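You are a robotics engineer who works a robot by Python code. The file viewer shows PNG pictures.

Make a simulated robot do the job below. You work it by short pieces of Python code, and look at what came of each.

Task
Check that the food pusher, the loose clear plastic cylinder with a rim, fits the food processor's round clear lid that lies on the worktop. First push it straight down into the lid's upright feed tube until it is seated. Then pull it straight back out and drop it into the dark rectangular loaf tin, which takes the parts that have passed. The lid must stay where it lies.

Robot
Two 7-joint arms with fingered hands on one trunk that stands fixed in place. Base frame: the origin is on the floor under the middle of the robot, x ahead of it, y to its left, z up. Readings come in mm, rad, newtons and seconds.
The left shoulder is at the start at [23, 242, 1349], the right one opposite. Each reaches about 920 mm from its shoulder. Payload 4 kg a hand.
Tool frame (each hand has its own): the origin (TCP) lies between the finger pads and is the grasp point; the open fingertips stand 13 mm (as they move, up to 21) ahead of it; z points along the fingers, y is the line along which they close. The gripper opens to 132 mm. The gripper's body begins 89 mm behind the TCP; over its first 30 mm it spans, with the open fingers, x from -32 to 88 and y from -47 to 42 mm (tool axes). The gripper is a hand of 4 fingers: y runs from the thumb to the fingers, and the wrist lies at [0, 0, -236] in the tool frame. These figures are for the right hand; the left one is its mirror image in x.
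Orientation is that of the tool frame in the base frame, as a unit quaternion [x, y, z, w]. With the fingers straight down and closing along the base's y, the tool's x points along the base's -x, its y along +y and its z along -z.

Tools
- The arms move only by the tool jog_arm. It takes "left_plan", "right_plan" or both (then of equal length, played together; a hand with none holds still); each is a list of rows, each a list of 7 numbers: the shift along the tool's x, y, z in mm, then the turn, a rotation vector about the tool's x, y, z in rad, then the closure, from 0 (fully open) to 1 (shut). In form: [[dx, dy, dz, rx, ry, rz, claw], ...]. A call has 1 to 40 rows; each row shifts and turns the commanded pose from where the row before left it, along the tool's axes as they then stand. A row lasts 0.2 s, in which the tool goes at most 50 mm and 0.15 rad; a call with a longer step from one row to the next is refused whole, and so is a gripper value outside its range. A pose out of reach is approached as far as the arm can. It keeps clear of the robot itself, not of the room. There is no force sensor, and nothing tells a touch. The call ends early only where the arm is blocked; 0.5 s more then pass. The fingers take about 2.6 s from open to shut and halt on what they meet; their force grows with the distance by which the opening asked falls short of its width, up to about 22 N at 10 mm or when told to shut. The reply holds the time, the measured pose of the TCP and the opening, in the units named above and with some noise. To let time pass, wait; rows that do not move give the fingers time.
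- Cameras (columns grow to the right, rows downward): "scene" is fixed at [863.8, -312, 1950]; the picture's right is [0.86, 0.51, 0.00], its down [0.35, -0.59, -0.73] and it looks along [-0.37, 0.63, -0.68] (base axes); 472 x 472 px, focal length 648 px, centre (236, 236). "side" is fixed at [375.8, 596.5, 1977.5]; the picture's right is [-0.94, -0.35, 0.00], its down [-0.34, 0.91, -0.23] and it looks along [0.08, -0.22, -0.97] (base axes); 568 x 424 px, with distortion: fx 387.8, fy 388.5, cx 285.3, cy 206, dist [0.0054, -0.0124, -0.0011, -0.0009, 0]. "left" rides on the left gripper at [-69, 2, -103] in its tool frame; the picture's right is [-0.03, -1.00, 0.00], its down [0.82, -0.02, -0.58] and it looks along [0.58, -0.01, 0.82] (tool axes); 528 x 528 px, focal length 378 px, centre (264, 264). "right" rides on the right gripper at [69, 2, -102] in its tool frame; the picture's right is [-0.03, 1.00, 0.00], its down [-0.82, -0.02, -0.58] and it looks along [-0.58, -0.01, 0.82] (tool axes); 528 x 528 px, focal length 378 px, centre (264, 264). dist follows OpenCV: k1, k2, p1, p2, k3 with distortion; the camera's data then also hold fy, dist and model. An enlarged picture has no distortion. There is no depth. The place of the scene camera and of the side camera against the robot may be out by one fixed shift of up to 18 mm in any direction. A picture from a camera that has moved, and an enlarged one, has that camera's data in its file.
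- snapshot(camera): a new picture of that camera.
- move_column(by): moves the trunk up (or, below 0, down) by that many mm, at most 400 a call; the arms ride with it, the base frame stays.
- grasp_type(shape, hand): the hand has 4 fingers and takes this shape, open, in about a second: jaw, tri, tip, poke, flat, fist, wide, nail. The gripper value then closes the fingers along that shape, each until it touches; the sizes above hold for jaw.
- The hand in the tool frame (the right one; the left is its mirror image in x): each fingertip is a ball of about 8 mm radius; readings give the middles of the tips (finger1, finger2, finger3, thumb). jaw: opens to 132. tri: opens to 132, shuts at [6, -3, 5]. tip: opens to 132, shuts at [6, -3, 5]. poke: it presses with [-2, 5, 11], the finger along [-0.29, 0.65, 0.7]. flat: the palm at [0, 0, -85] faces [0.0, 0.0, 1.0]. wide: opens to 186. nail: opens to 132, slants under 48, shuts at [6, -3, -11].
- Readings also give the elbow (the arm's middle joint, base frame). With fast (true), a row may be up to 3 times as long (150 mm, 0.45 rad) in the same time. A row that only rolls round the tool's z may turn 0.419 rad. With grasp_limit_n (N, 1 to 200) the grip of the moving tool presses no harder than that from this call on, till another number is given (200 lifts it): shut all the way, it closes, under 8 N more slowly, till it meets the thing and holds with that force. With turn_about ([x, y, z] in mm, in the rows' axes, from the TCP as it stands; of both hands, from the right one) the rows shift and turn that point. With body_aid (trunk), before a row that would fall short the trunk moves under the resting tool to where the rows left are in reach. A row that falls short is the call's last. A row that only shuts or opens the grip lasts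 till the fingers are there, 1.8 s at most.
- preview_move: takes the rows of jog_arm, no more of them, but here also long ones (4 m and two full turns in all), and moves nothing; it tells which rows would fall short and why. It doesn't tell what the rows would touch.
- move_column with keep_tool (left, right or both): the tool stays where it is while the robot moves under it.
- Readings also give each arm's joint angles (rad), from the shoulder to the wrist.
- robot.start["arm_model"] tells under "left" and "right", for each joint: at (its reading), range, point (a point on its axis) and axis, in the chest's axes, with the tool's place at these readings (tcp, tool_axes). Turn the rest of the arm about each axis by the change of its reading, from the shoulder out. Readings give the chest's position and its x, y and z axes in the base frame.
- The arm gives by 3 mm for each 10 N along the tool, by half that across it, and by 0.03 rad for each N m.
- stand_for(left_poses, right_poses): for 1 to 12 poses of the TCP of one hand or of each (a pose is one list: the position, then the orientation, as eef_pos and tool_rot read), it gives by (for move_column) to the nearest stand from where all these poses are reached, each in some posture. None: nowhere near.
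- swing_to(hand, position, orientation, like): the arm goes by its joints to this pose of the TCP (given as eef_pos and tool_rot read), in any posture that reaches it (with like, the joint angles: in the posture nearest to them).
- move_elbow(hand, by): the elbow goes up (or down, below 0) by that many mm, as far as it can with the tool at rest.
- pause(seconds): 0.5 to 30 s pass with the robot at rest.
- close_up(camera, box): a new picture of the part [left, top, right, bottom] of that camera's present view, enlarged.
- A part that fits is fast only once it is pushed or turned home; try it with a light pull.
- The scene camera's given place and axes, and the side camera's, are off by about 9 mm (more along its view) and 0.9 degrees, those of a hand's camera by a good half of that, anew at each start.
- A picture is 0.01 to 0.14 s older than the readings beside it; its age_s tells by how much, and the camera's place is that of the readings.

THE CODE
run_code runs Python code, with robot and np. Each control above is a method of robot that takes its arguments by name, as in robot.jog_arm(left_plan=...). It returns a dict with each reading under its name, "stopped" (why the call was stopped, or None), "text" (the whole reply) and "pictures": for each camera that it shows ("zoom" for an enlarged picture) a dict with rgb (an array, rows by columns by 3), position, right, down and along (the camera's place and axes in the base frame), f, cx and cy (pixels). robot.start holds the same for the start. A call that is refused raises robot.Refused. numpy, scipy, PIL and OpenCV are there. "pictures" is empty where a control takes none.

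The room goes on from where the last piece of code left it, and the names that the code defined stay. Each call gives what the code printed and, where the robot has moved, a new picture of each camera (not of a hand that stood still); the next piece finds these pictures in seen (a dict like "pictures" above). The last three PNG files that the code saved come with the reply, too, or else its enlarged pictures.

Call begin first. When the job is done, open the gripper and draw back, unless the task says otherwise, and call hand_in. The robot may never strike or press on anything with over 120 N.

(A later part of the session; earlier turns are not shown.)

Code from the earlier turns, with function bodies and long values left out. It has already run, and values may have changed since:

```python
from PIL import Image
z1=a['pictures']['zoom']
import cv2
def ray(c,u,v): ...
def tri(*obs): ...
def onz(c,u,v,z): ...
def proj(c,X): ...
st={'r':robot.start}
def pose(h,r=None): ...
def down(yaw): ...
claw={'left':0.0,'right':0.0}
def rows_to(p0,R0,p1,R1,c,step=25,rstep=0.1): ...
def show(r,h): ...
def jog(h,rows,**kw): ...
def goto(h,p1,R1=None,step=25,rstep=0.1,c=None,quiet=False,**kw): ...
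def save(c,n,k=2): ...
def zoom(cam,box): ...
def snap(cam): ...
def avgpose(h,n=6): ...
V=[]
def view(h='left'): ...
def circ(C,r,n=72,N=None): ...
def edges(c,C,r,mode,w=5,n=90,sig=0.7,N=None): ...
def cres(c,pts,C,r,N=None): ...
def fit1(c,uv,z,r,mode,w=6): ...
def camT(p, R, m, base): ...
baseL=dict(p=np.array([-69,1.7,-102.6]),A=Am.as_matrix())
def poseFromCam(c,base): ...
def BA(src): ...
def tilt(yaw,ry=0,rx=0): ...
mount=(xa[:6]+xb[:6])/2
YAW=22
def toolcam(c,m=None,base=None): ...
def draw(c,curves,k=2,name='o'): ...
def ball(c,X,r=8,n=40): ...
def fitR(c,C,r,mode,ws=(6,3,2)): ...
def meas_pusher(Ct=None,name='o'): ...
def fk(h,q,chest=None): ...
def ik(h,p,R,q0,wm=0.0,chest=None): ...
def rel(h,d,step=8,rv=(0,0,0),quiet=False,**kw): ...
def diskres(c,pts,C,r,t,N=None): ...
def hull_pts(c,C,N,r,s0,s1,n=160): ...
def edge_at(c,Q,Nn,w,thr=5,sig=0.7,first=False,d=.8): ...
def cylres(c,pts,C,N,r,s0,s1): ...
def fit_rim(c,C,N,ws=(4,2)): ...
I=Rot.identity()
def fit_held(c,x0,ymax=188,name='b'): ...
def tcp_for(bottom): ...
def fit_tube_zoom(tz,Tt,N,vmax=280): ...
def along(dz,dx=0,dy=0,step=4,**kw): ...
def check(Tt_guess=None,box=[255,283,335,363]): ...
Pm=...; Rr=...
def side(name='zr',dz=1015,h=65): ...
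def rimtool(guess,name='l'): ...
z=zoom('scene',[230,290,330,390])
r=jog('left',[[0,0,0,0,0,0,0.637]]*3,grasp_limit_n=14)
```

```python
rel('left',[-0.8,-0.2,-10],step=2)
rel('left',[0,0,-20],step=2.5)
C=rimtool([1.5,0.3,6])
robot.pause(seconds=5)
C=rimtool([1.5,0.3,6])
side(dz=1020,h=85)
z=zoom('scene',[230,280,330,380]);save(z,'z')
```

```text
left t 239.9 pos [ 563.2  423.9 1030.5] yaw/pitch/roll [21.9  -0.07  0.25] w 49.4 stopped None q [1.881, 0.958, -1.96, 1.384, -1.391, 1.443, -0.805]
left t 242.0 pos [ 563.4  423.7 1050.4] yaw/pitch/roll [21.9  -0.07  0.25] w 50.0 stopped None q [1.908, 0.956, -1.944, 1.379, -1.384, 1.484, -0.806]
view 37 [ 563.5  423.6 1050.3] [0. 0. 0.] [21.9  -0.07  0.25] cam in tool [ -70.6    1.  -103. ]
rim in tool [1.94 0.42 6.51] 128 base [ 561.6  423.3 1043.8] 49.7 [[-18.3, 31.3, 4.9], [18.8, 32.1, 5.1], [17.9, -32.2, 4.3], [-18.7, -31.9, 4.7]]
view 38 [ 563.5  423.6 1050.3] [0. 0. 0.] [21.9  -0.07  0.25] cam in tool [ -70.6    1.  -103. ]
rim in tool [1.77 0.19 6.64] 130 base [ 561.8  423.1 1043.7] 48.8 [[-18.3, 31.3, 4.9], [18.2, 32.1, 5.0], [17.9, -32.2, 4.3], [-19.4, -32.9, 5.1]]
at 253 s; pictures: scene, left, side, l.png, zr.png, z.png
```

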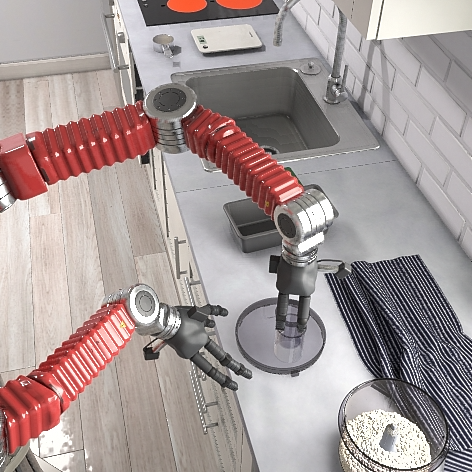

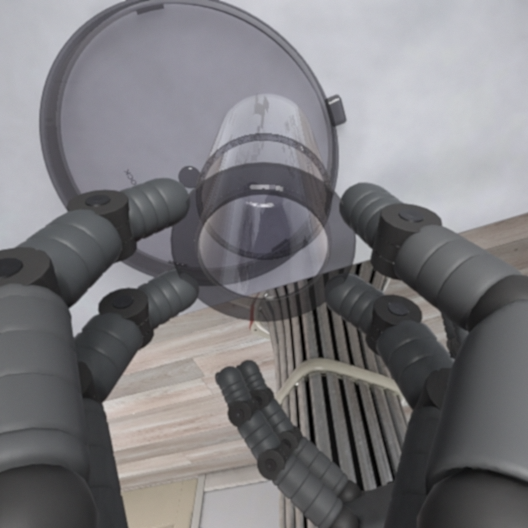

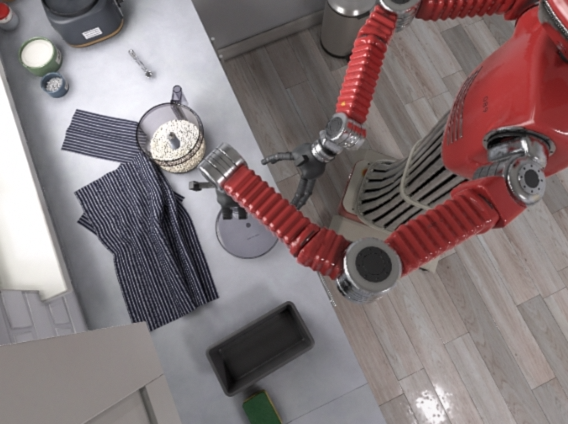

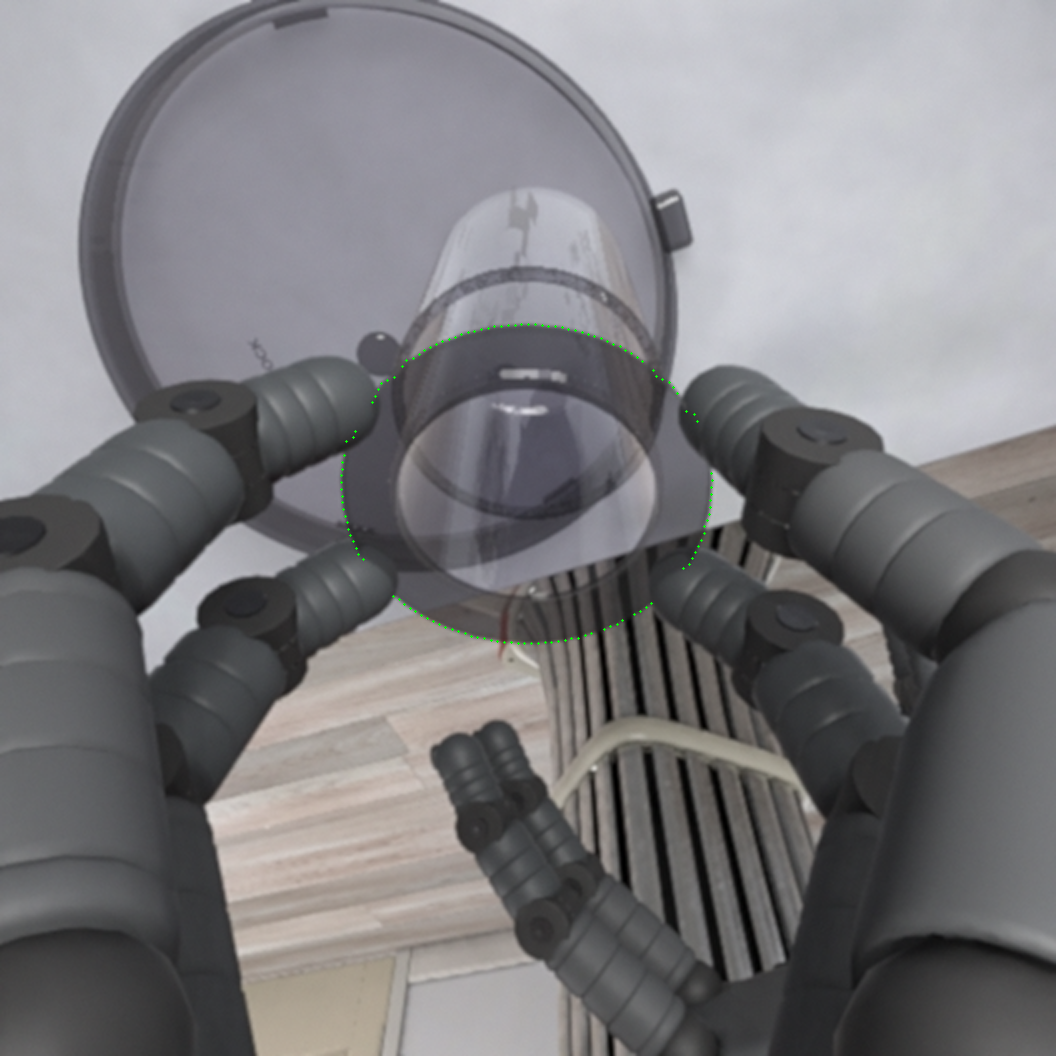

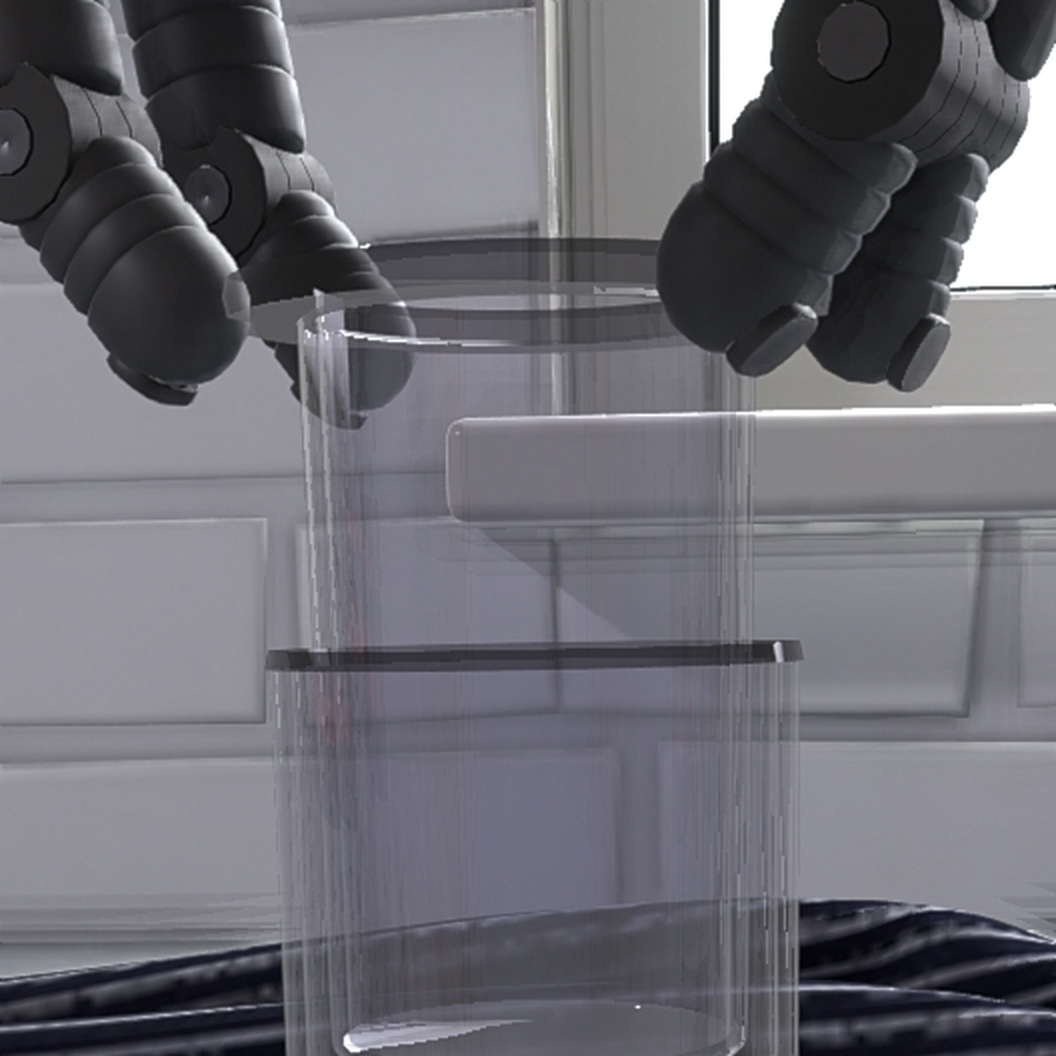

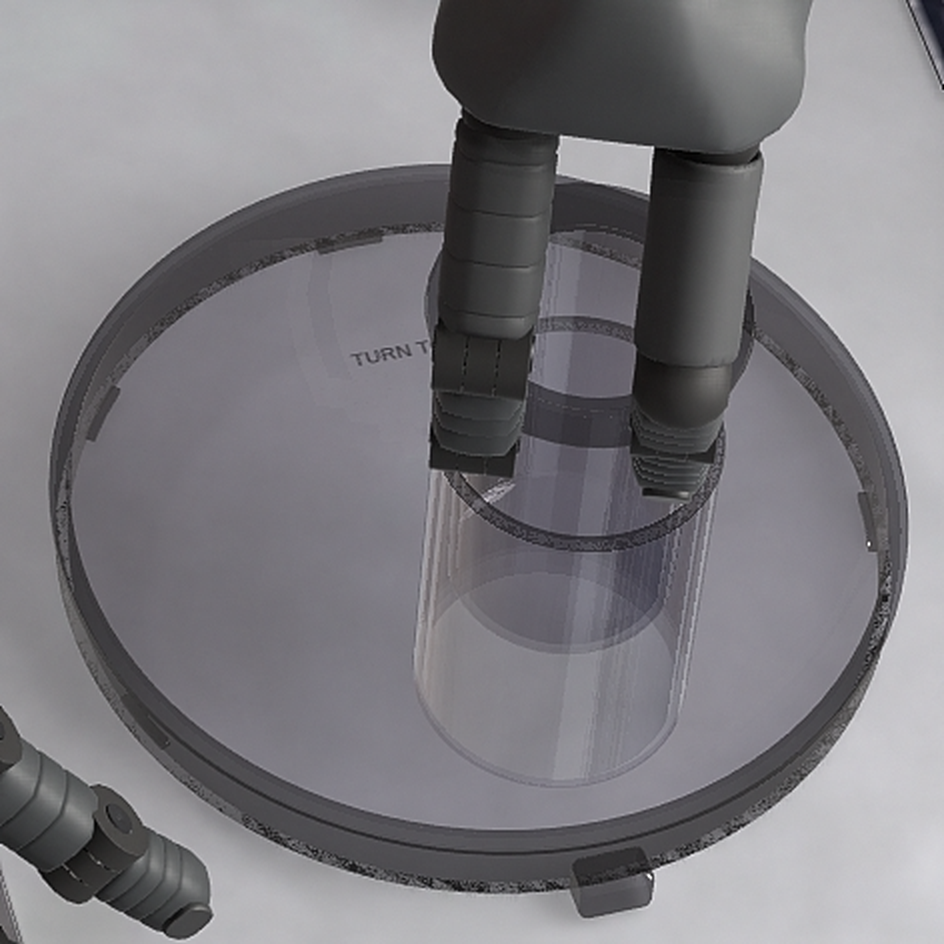

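```python
claw['left']=0.665
r=jog('left',[[0,0,0,0,0,0,0.665]]*2);print(r['left_width'],r['left_fingertips'])
c=snap('left');tc=toolcam(c);C,pr=fit_rim(tc,np.array([1.7,.3,6.5]),I,ws=(6,3,2));print(C)
side(dz=1020,h=85)
c1=camT(V[1]['p'],V[1]['R'],mount,baseL)
for uv in [(342,972),(690,893),(737,978),(425,1037)]:
    print('tin corner, hand cam',onz(c1,uv[0]/2,uv[1]/2,981).round())
TIN=np.array([361,713.]);p0,R0=pose('left')
W=[np.array([564,423.5,1112.]),np.array([500,520,1105.]),np.array([*TIN,1088.]),np.array([*TIN,1005.])]
rows=[];pp=p0
for w in W: rows+=rows_to(pp,R0,w,R0,0.665,step=40);pp=w
print(robot.preview_move(left_plan=rows)['text'])
```

```text
48.2 [[-18.1, 31.0, 4.5], [17.9, 30.3, 3.8], [18.3, -31.0, 5.0], [-19.2, -31.2, 4.8]]
[1.76275887 0.2907833  6.02832942]
tin corner, hand cam [506. 773. 981.]
tin corner, hand cam [355. 594. 981.]
tin corner, hand cam [271. 668. 981.]
tin corner, hand cam [422. 841. 981.]
every row is in reach
left fingertips at the last pose, as now bent (base frame): [[365.0, 748.0, 1002.0], [332.0, 734.0, 1002.0], [355.0, 677.0, 1000.0], [389.0, 691.0, 1000.0]]
at 254 s; pictures: scene, side, zr.png
```

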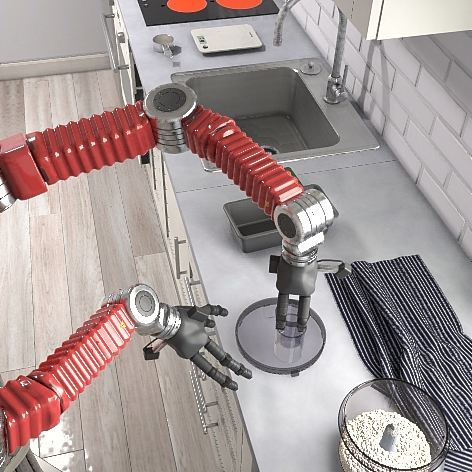

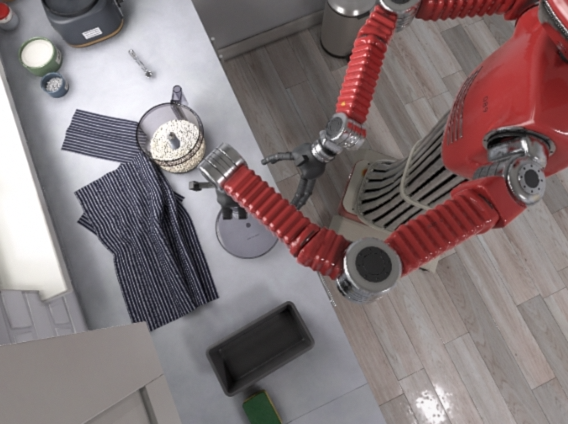

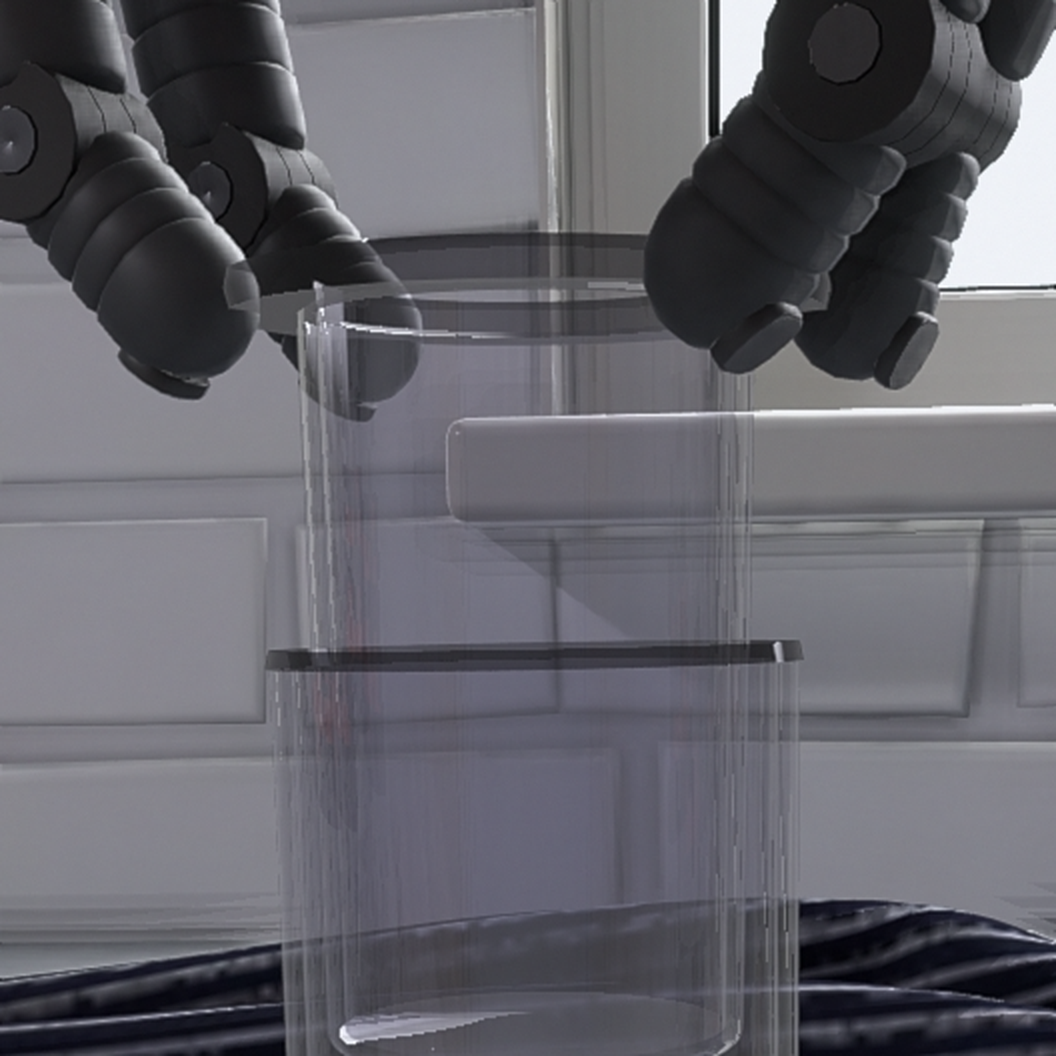

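```python
rel('left',[-0.5,-0.3,-40],step=3)
rel('left',[0,0,-22],step=4)
c=snap('left');tc=toolcam(c);C,pr=fit_rim(tc,np.array([1.7,.3,6.5]),I,ws=(6,3,2));print(C)
```

```text
left t 257.2 pos [ 563.6  424.5 1091. ] yaw/pitch/roll [21.9  -0.07  0.25] w 48.0 stopped None q [1.962, 0.951, -1.915, 1.361, -1.367, 1.566, -0.813]
left t 258.6 pos [ 563.2  423.4 1114.3] yaw/pitch/roll [21.9  -0.07  0.25] w 48.0 stopped None q [1.99, 0.942, -1.899, 1.342, -1.358, 1.609, -0.822]
[1.66605892 0.13518363 5.80842327]
at 259 s; pictures: scene, left, side
```

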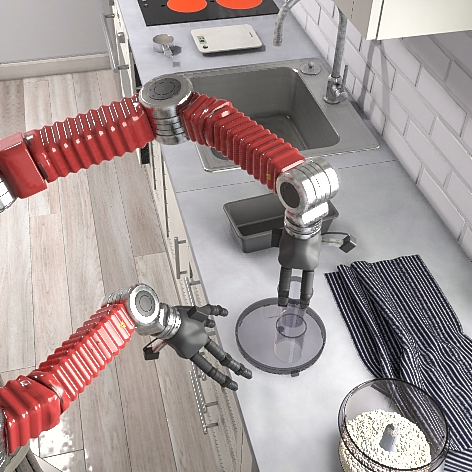

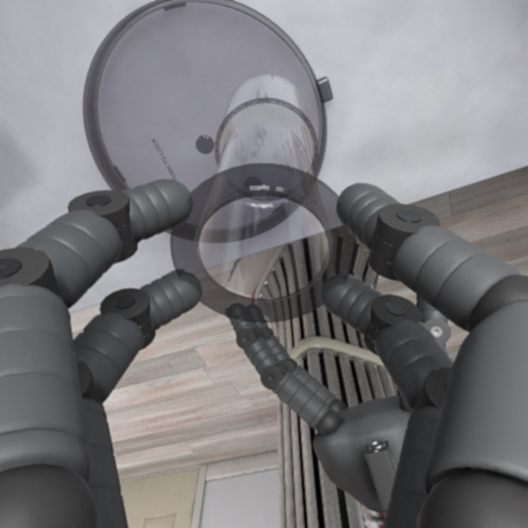

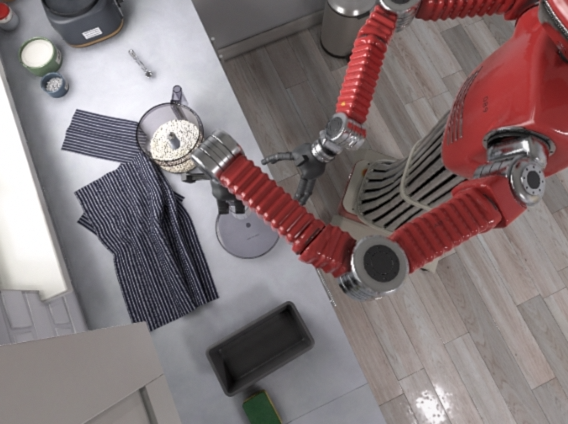

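```python
side(dz=1020,h=85)
goto('left',[500,520,1108],down(YAW),step=14)
goto('left',[430,617,1092],down(YAW),step=14)
goto('left',[361,713,1088],down(YAW),step=12)
c=snap('left');tc=toolcam(c);C,pr=fit_rim(tc,np.array([1.7,.3,6.]),I,ws=(6,3,2));print(C,st['r']['left_elbow'])
save(c,'l')
z=zoom('scene',[200,130,350,280]);save(z,'z')
```

```text
left t 260.9 pos [ 499.3  520.1 1107.5] yaw/pitch/roll [22.26  0.11 -0.02] w 48.2 stopped None q [2.054, 1.192, -1.929, 1.436, -1.421, 1.656, -0.962]
left t 263.2 pos [ 431.   617.2 1092.5] yaw/pitch/roll [22.26  0.11 -0.02] w 47.6 stopped None q [2.089, 1.417, -1.897, 1.429, -1.522, 1.731, -1.176]
left t 265.8 pos [ 361.5  711.9 1086.2] yaw/pitch/roll [21.79  0.27  0.18] w 48.3 stopped None q [2.093, 1.562, -1.831, 1.292, -1.632, 1.791, -1.468]
[1.90922588 0.27411978 6.05663164] [64.0, 595.5, 1256.0]
at 266 s; pictures: scene, left, side, zr.png, l.png, z.png
```

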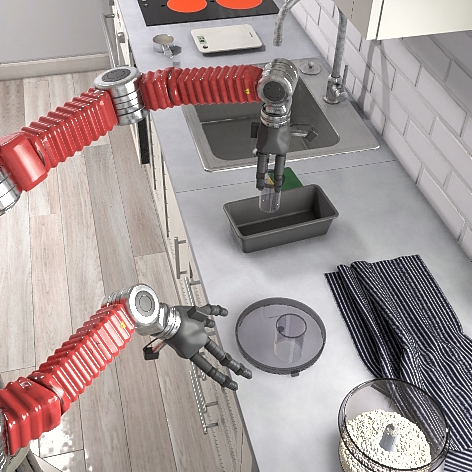

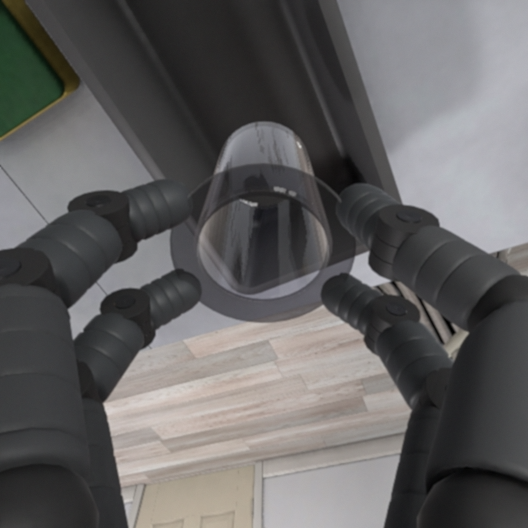

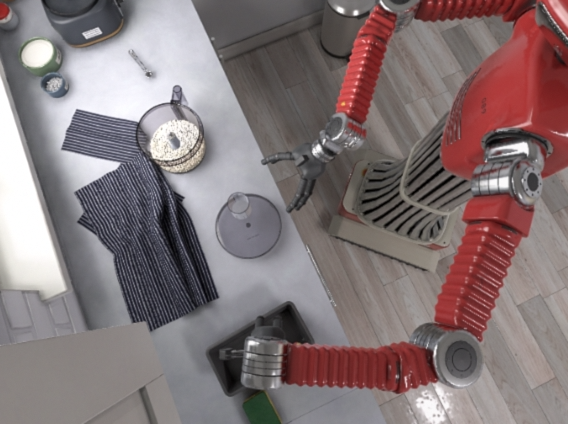

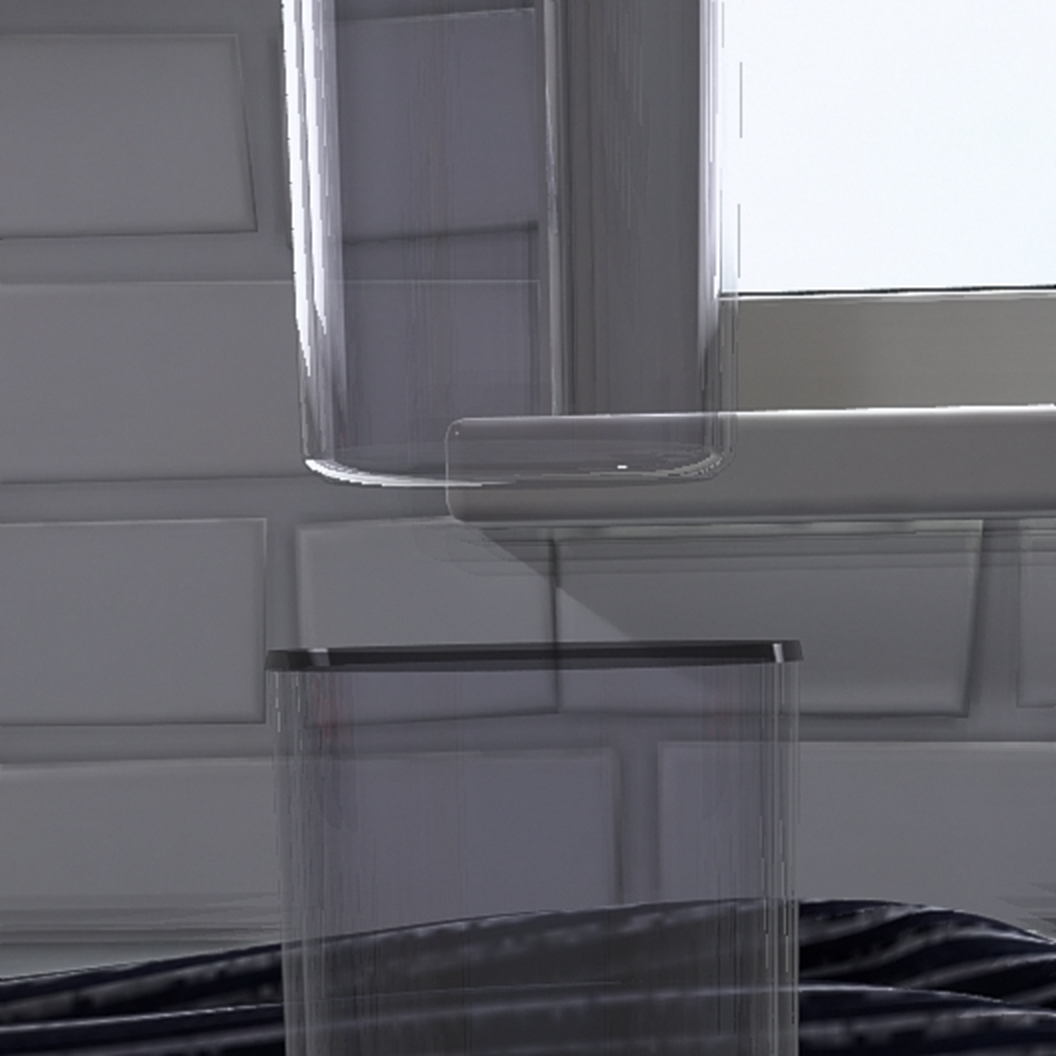

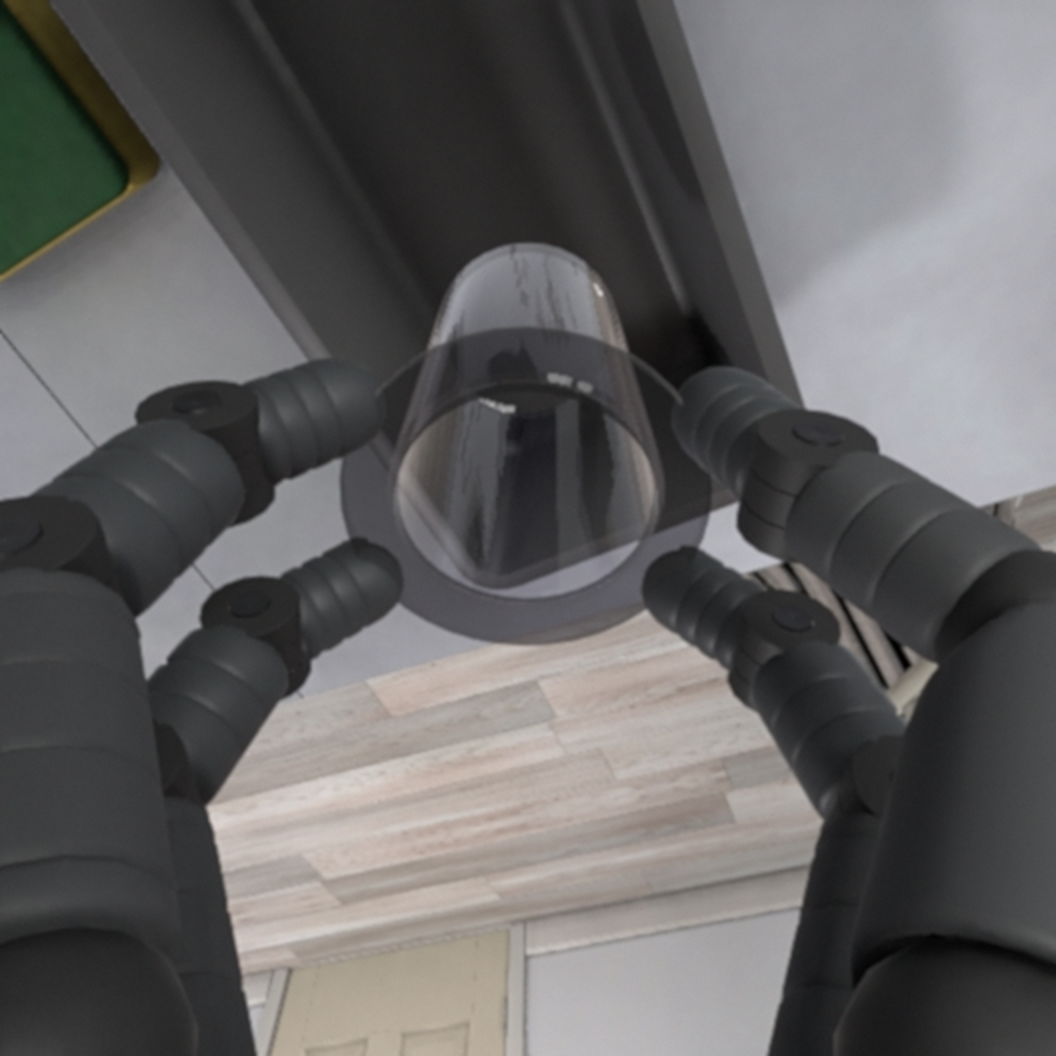

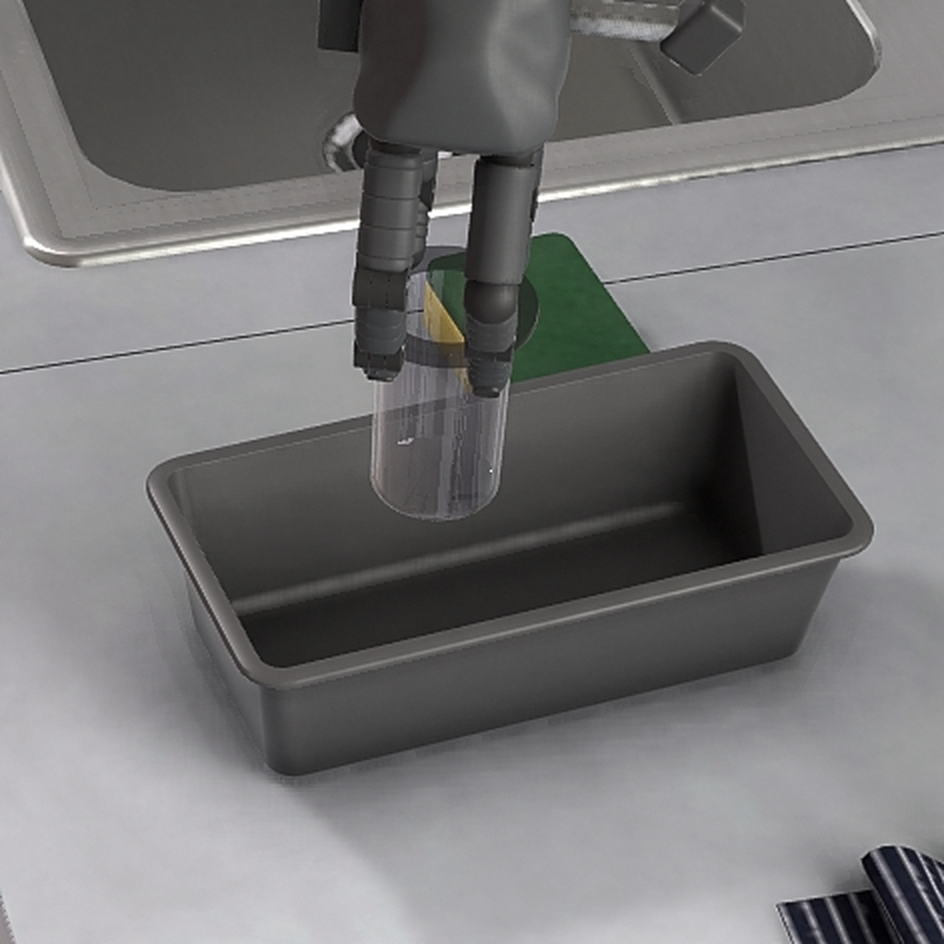

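```python
p,R=pose('left');cb=camT(p,R,mount,baseL)
Lf=[onz(cb,25,0,977),onz(cb,160,182.5,977)];Rt=[onz(cb,336,0,977),onz(cb,400,202.5,977)]
u=(Lf[0]-Lf[1])[:2];u/=np.linalg.norm(u);n=np.array([-u[1],u[0]])
dl=np.mean([(x[:2]-p[:2])@n for x in Lf]);dr=np.mean([(x[:2]-p[:2])@n for x in Rt]);print(u,dl,dr)
off=(dl+dr)/2;assert abs(off)<20
tg=p[:2]+n*off+u*8;print(tg)
goto('left',[*tg,1070],down(YAW),step=8)
goto('left',[*tg,1007],down(YAW),step=6)
z=zoom('scene',[205,150,345,290]);save(z,'z')
```

```text
[0.61670957 0.78719077] 65.2525204155455 -60.22906544889025
[364.45646785 719.74653253]
left t 266.9 pos [ 364.3  720.4 1070.8] yaw/pitch/roll [21.79 -0.38 -0.16] w 48.3 stopped None q [2.059, 1.559, -1.847, 1.262, -1.616, 1.735, -1.492]
left t 269.6 pos [ 364.   719.7 1008. ] yaw/pitch/roll [22.26 -0.27 -0.18] w 47.6 stopped None q [1.939, 1.574, -1.906, 1.279, -1.567, 1.562, -1.478]
at 270 s; pictures: scene, left, side, z.png
```

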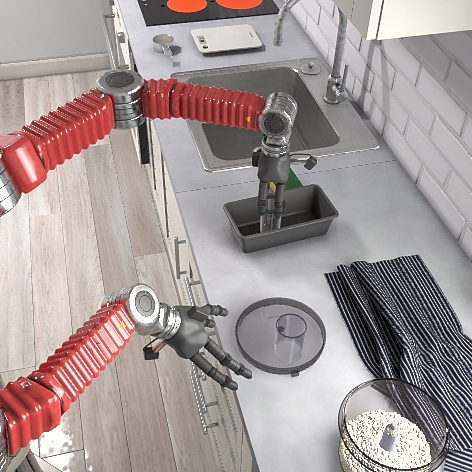

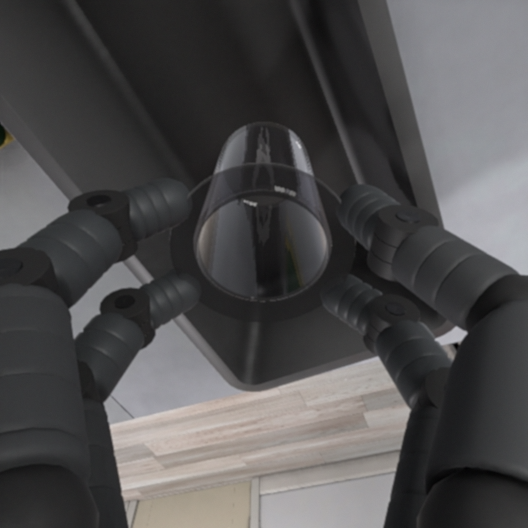

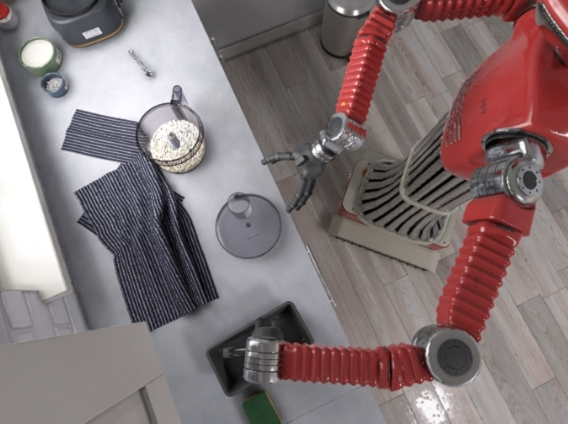

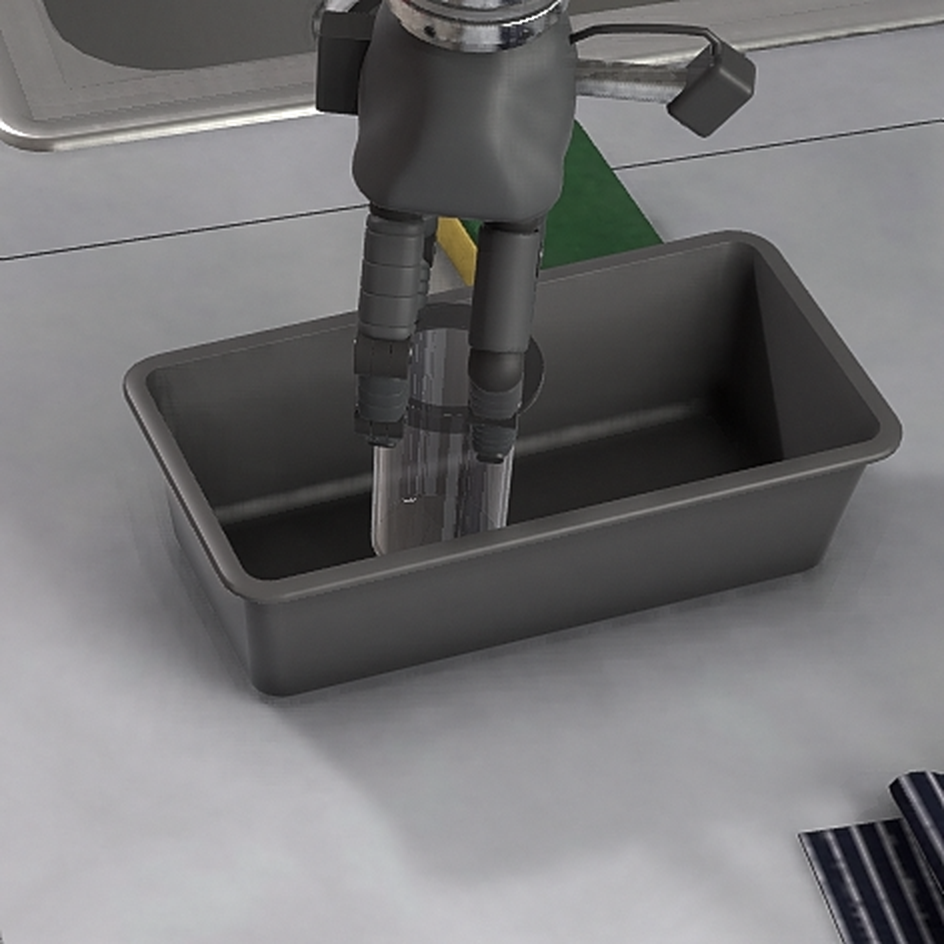

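```python
claw['left']=0.42
r=jog('left',[[0,0,0,0,0,0,0.42]]*3);print(r['left_width'])
robot.pause(seconds=1)
rel('left',[0,0,-70],step=10)
c=snap('left');save(c,'l')
z=zoom('scene',[205,150,345,290]);save(z,'z')
```

```text
75.7
left t 274.3 pos [ 363.1  719.  1076.8] yaw/pitch/roll [22.15  0.25  0.07] w 75.7 stopped None q [2.005, 1.553, -1.775, 1.258, -1.625, 1.759, -1.482]
at 274 s; pictures: scene, left, side, l.png, z.png
```

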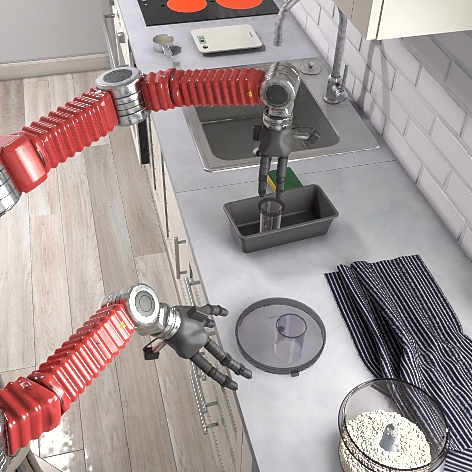

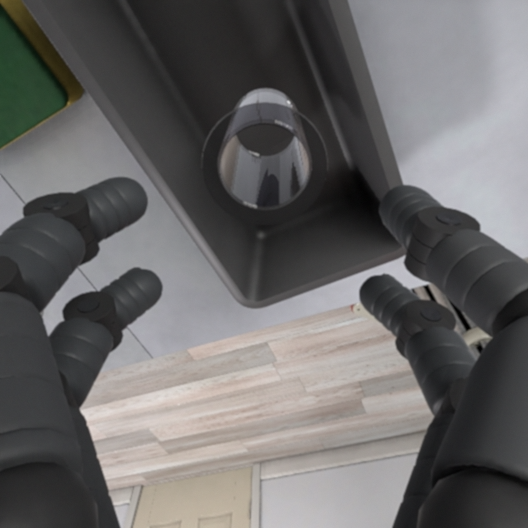

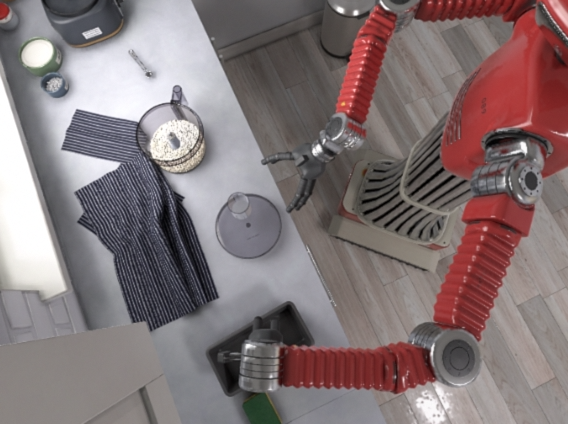

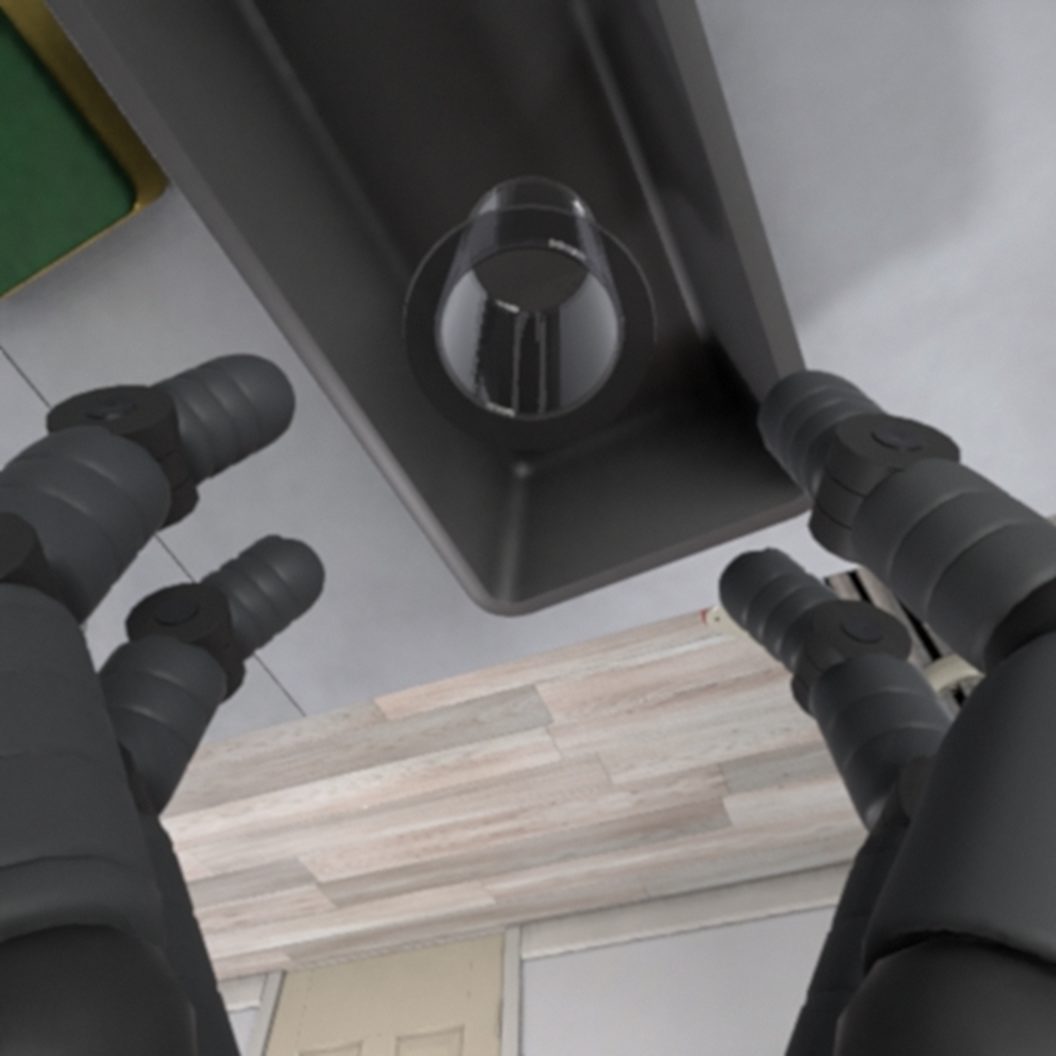

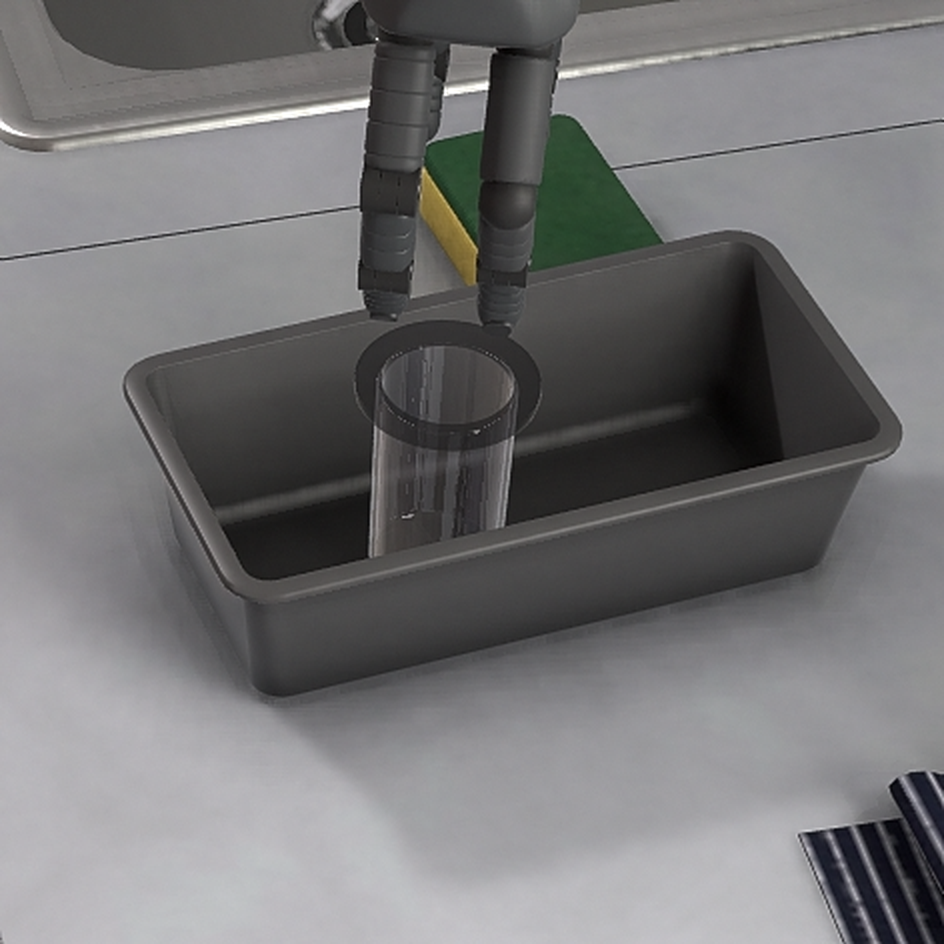

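```python
claw['left']=0
jog('left',[[0,0,0,0,0,0,0]])
goto('left',[290,600,1110],down(YAW),step=20)
goto('left',[260,480,1150],down(YAW),step=20)
goto('right',Pm,Rr,step=15)
goto('right',[420,60,1150],down(10),step=25)
robot.pause(seconds=2)
ze=zoom('scene',[220,280,360,440])
Image.fromarray(np.hstack([z1['rgb'],ze['rgb']])).save('cmp.png')
a=z1['rgb'][30:290,60:360].astype(np.float32).mean(2);b=ze['rgb'][30:290,60:360].astype(np.float32).mean(2)
print('lid shift px (0.63 mm each)',cv2.phaseCorrelate(a,b))
zt=zoom('side',[195,290,325,410]);save(zt,'zt')
```

```text
left t 277.8 pos [ 290.7  600.7 1110.6] yaw/pitch/roll [22.15 -0.27 -0.18] w 132.0 stopped None q [2.03, 1.796, -1.611, 1.868, -1.55, 1.948, -1.105]
left t 279.6 pos [ 260.1  481.2 1149. ] yaw/pitch/roll [21.68  0.13  0.09] w 132.0 stopped None q [1.902, 1.78, -1.379, 2.225, -1.314, 1.99, -0.698]
right t 281.3 pos [ 440.3  255.3 1047.8] yaw/pitch/roll [ 57.91 -28.27  37.12] w 131.9 stopped None q [1.613, -0.052, -1.667, 1.777, 0.824, -1.094, -0.363]
right t 284.0 pos [ 420.8   61.  1154.5] yaw/pitch/roll [9.98 0.12 0.1 ] w 131.9 stopped None q [1.82, 0.133, -1.405, 1.62, 1.794, -1.749, -0.22]
lid shift px (0.63 mm each) ((-0.35350474157499434, 0.03431933069825277), 0.8293157413153001)
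at 286 s; pictures: scene, right, left, side, cmp.png, zt.png
```

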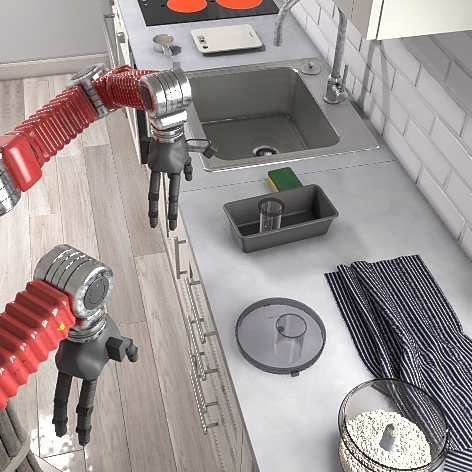

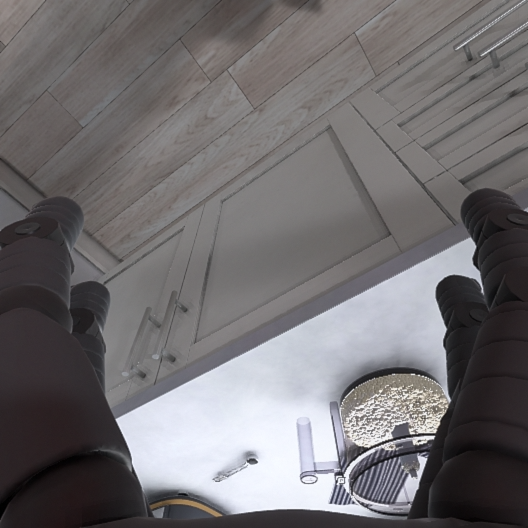

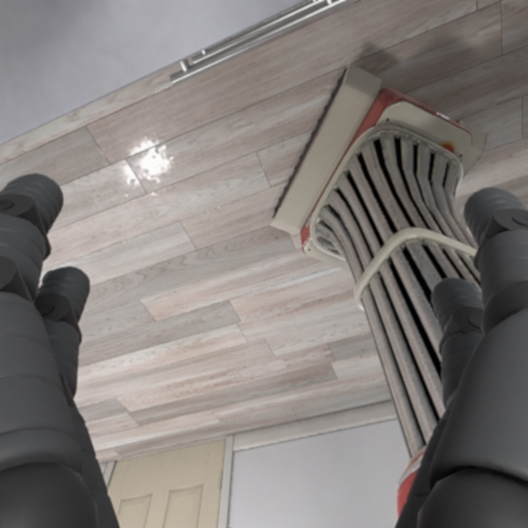

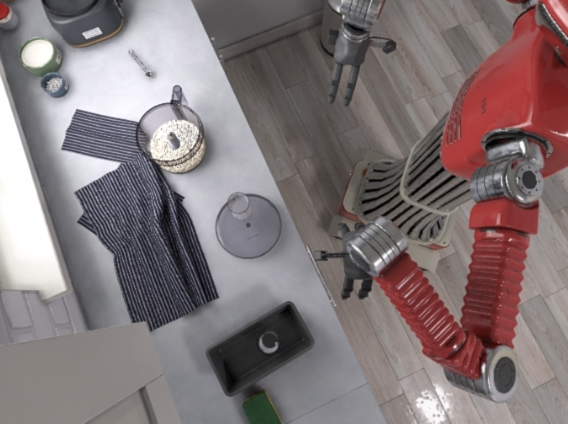

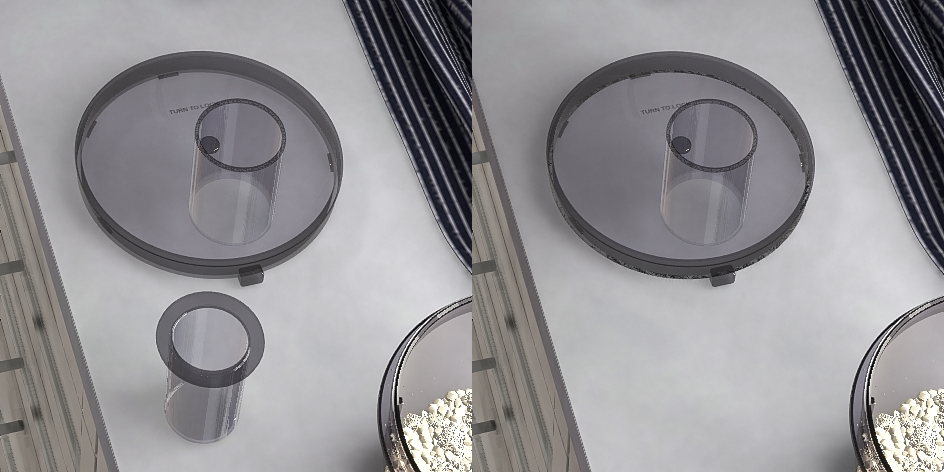

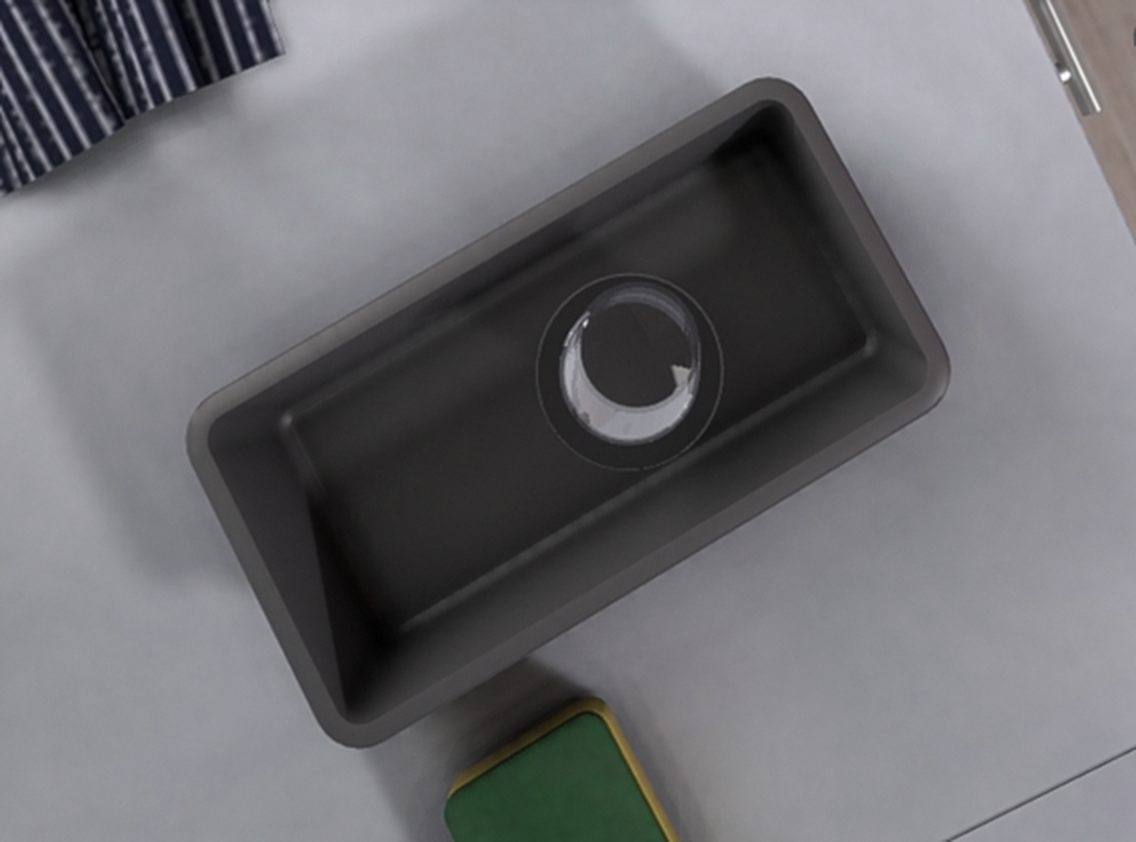

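Request:
hand_in()

```text
Handed in.
```

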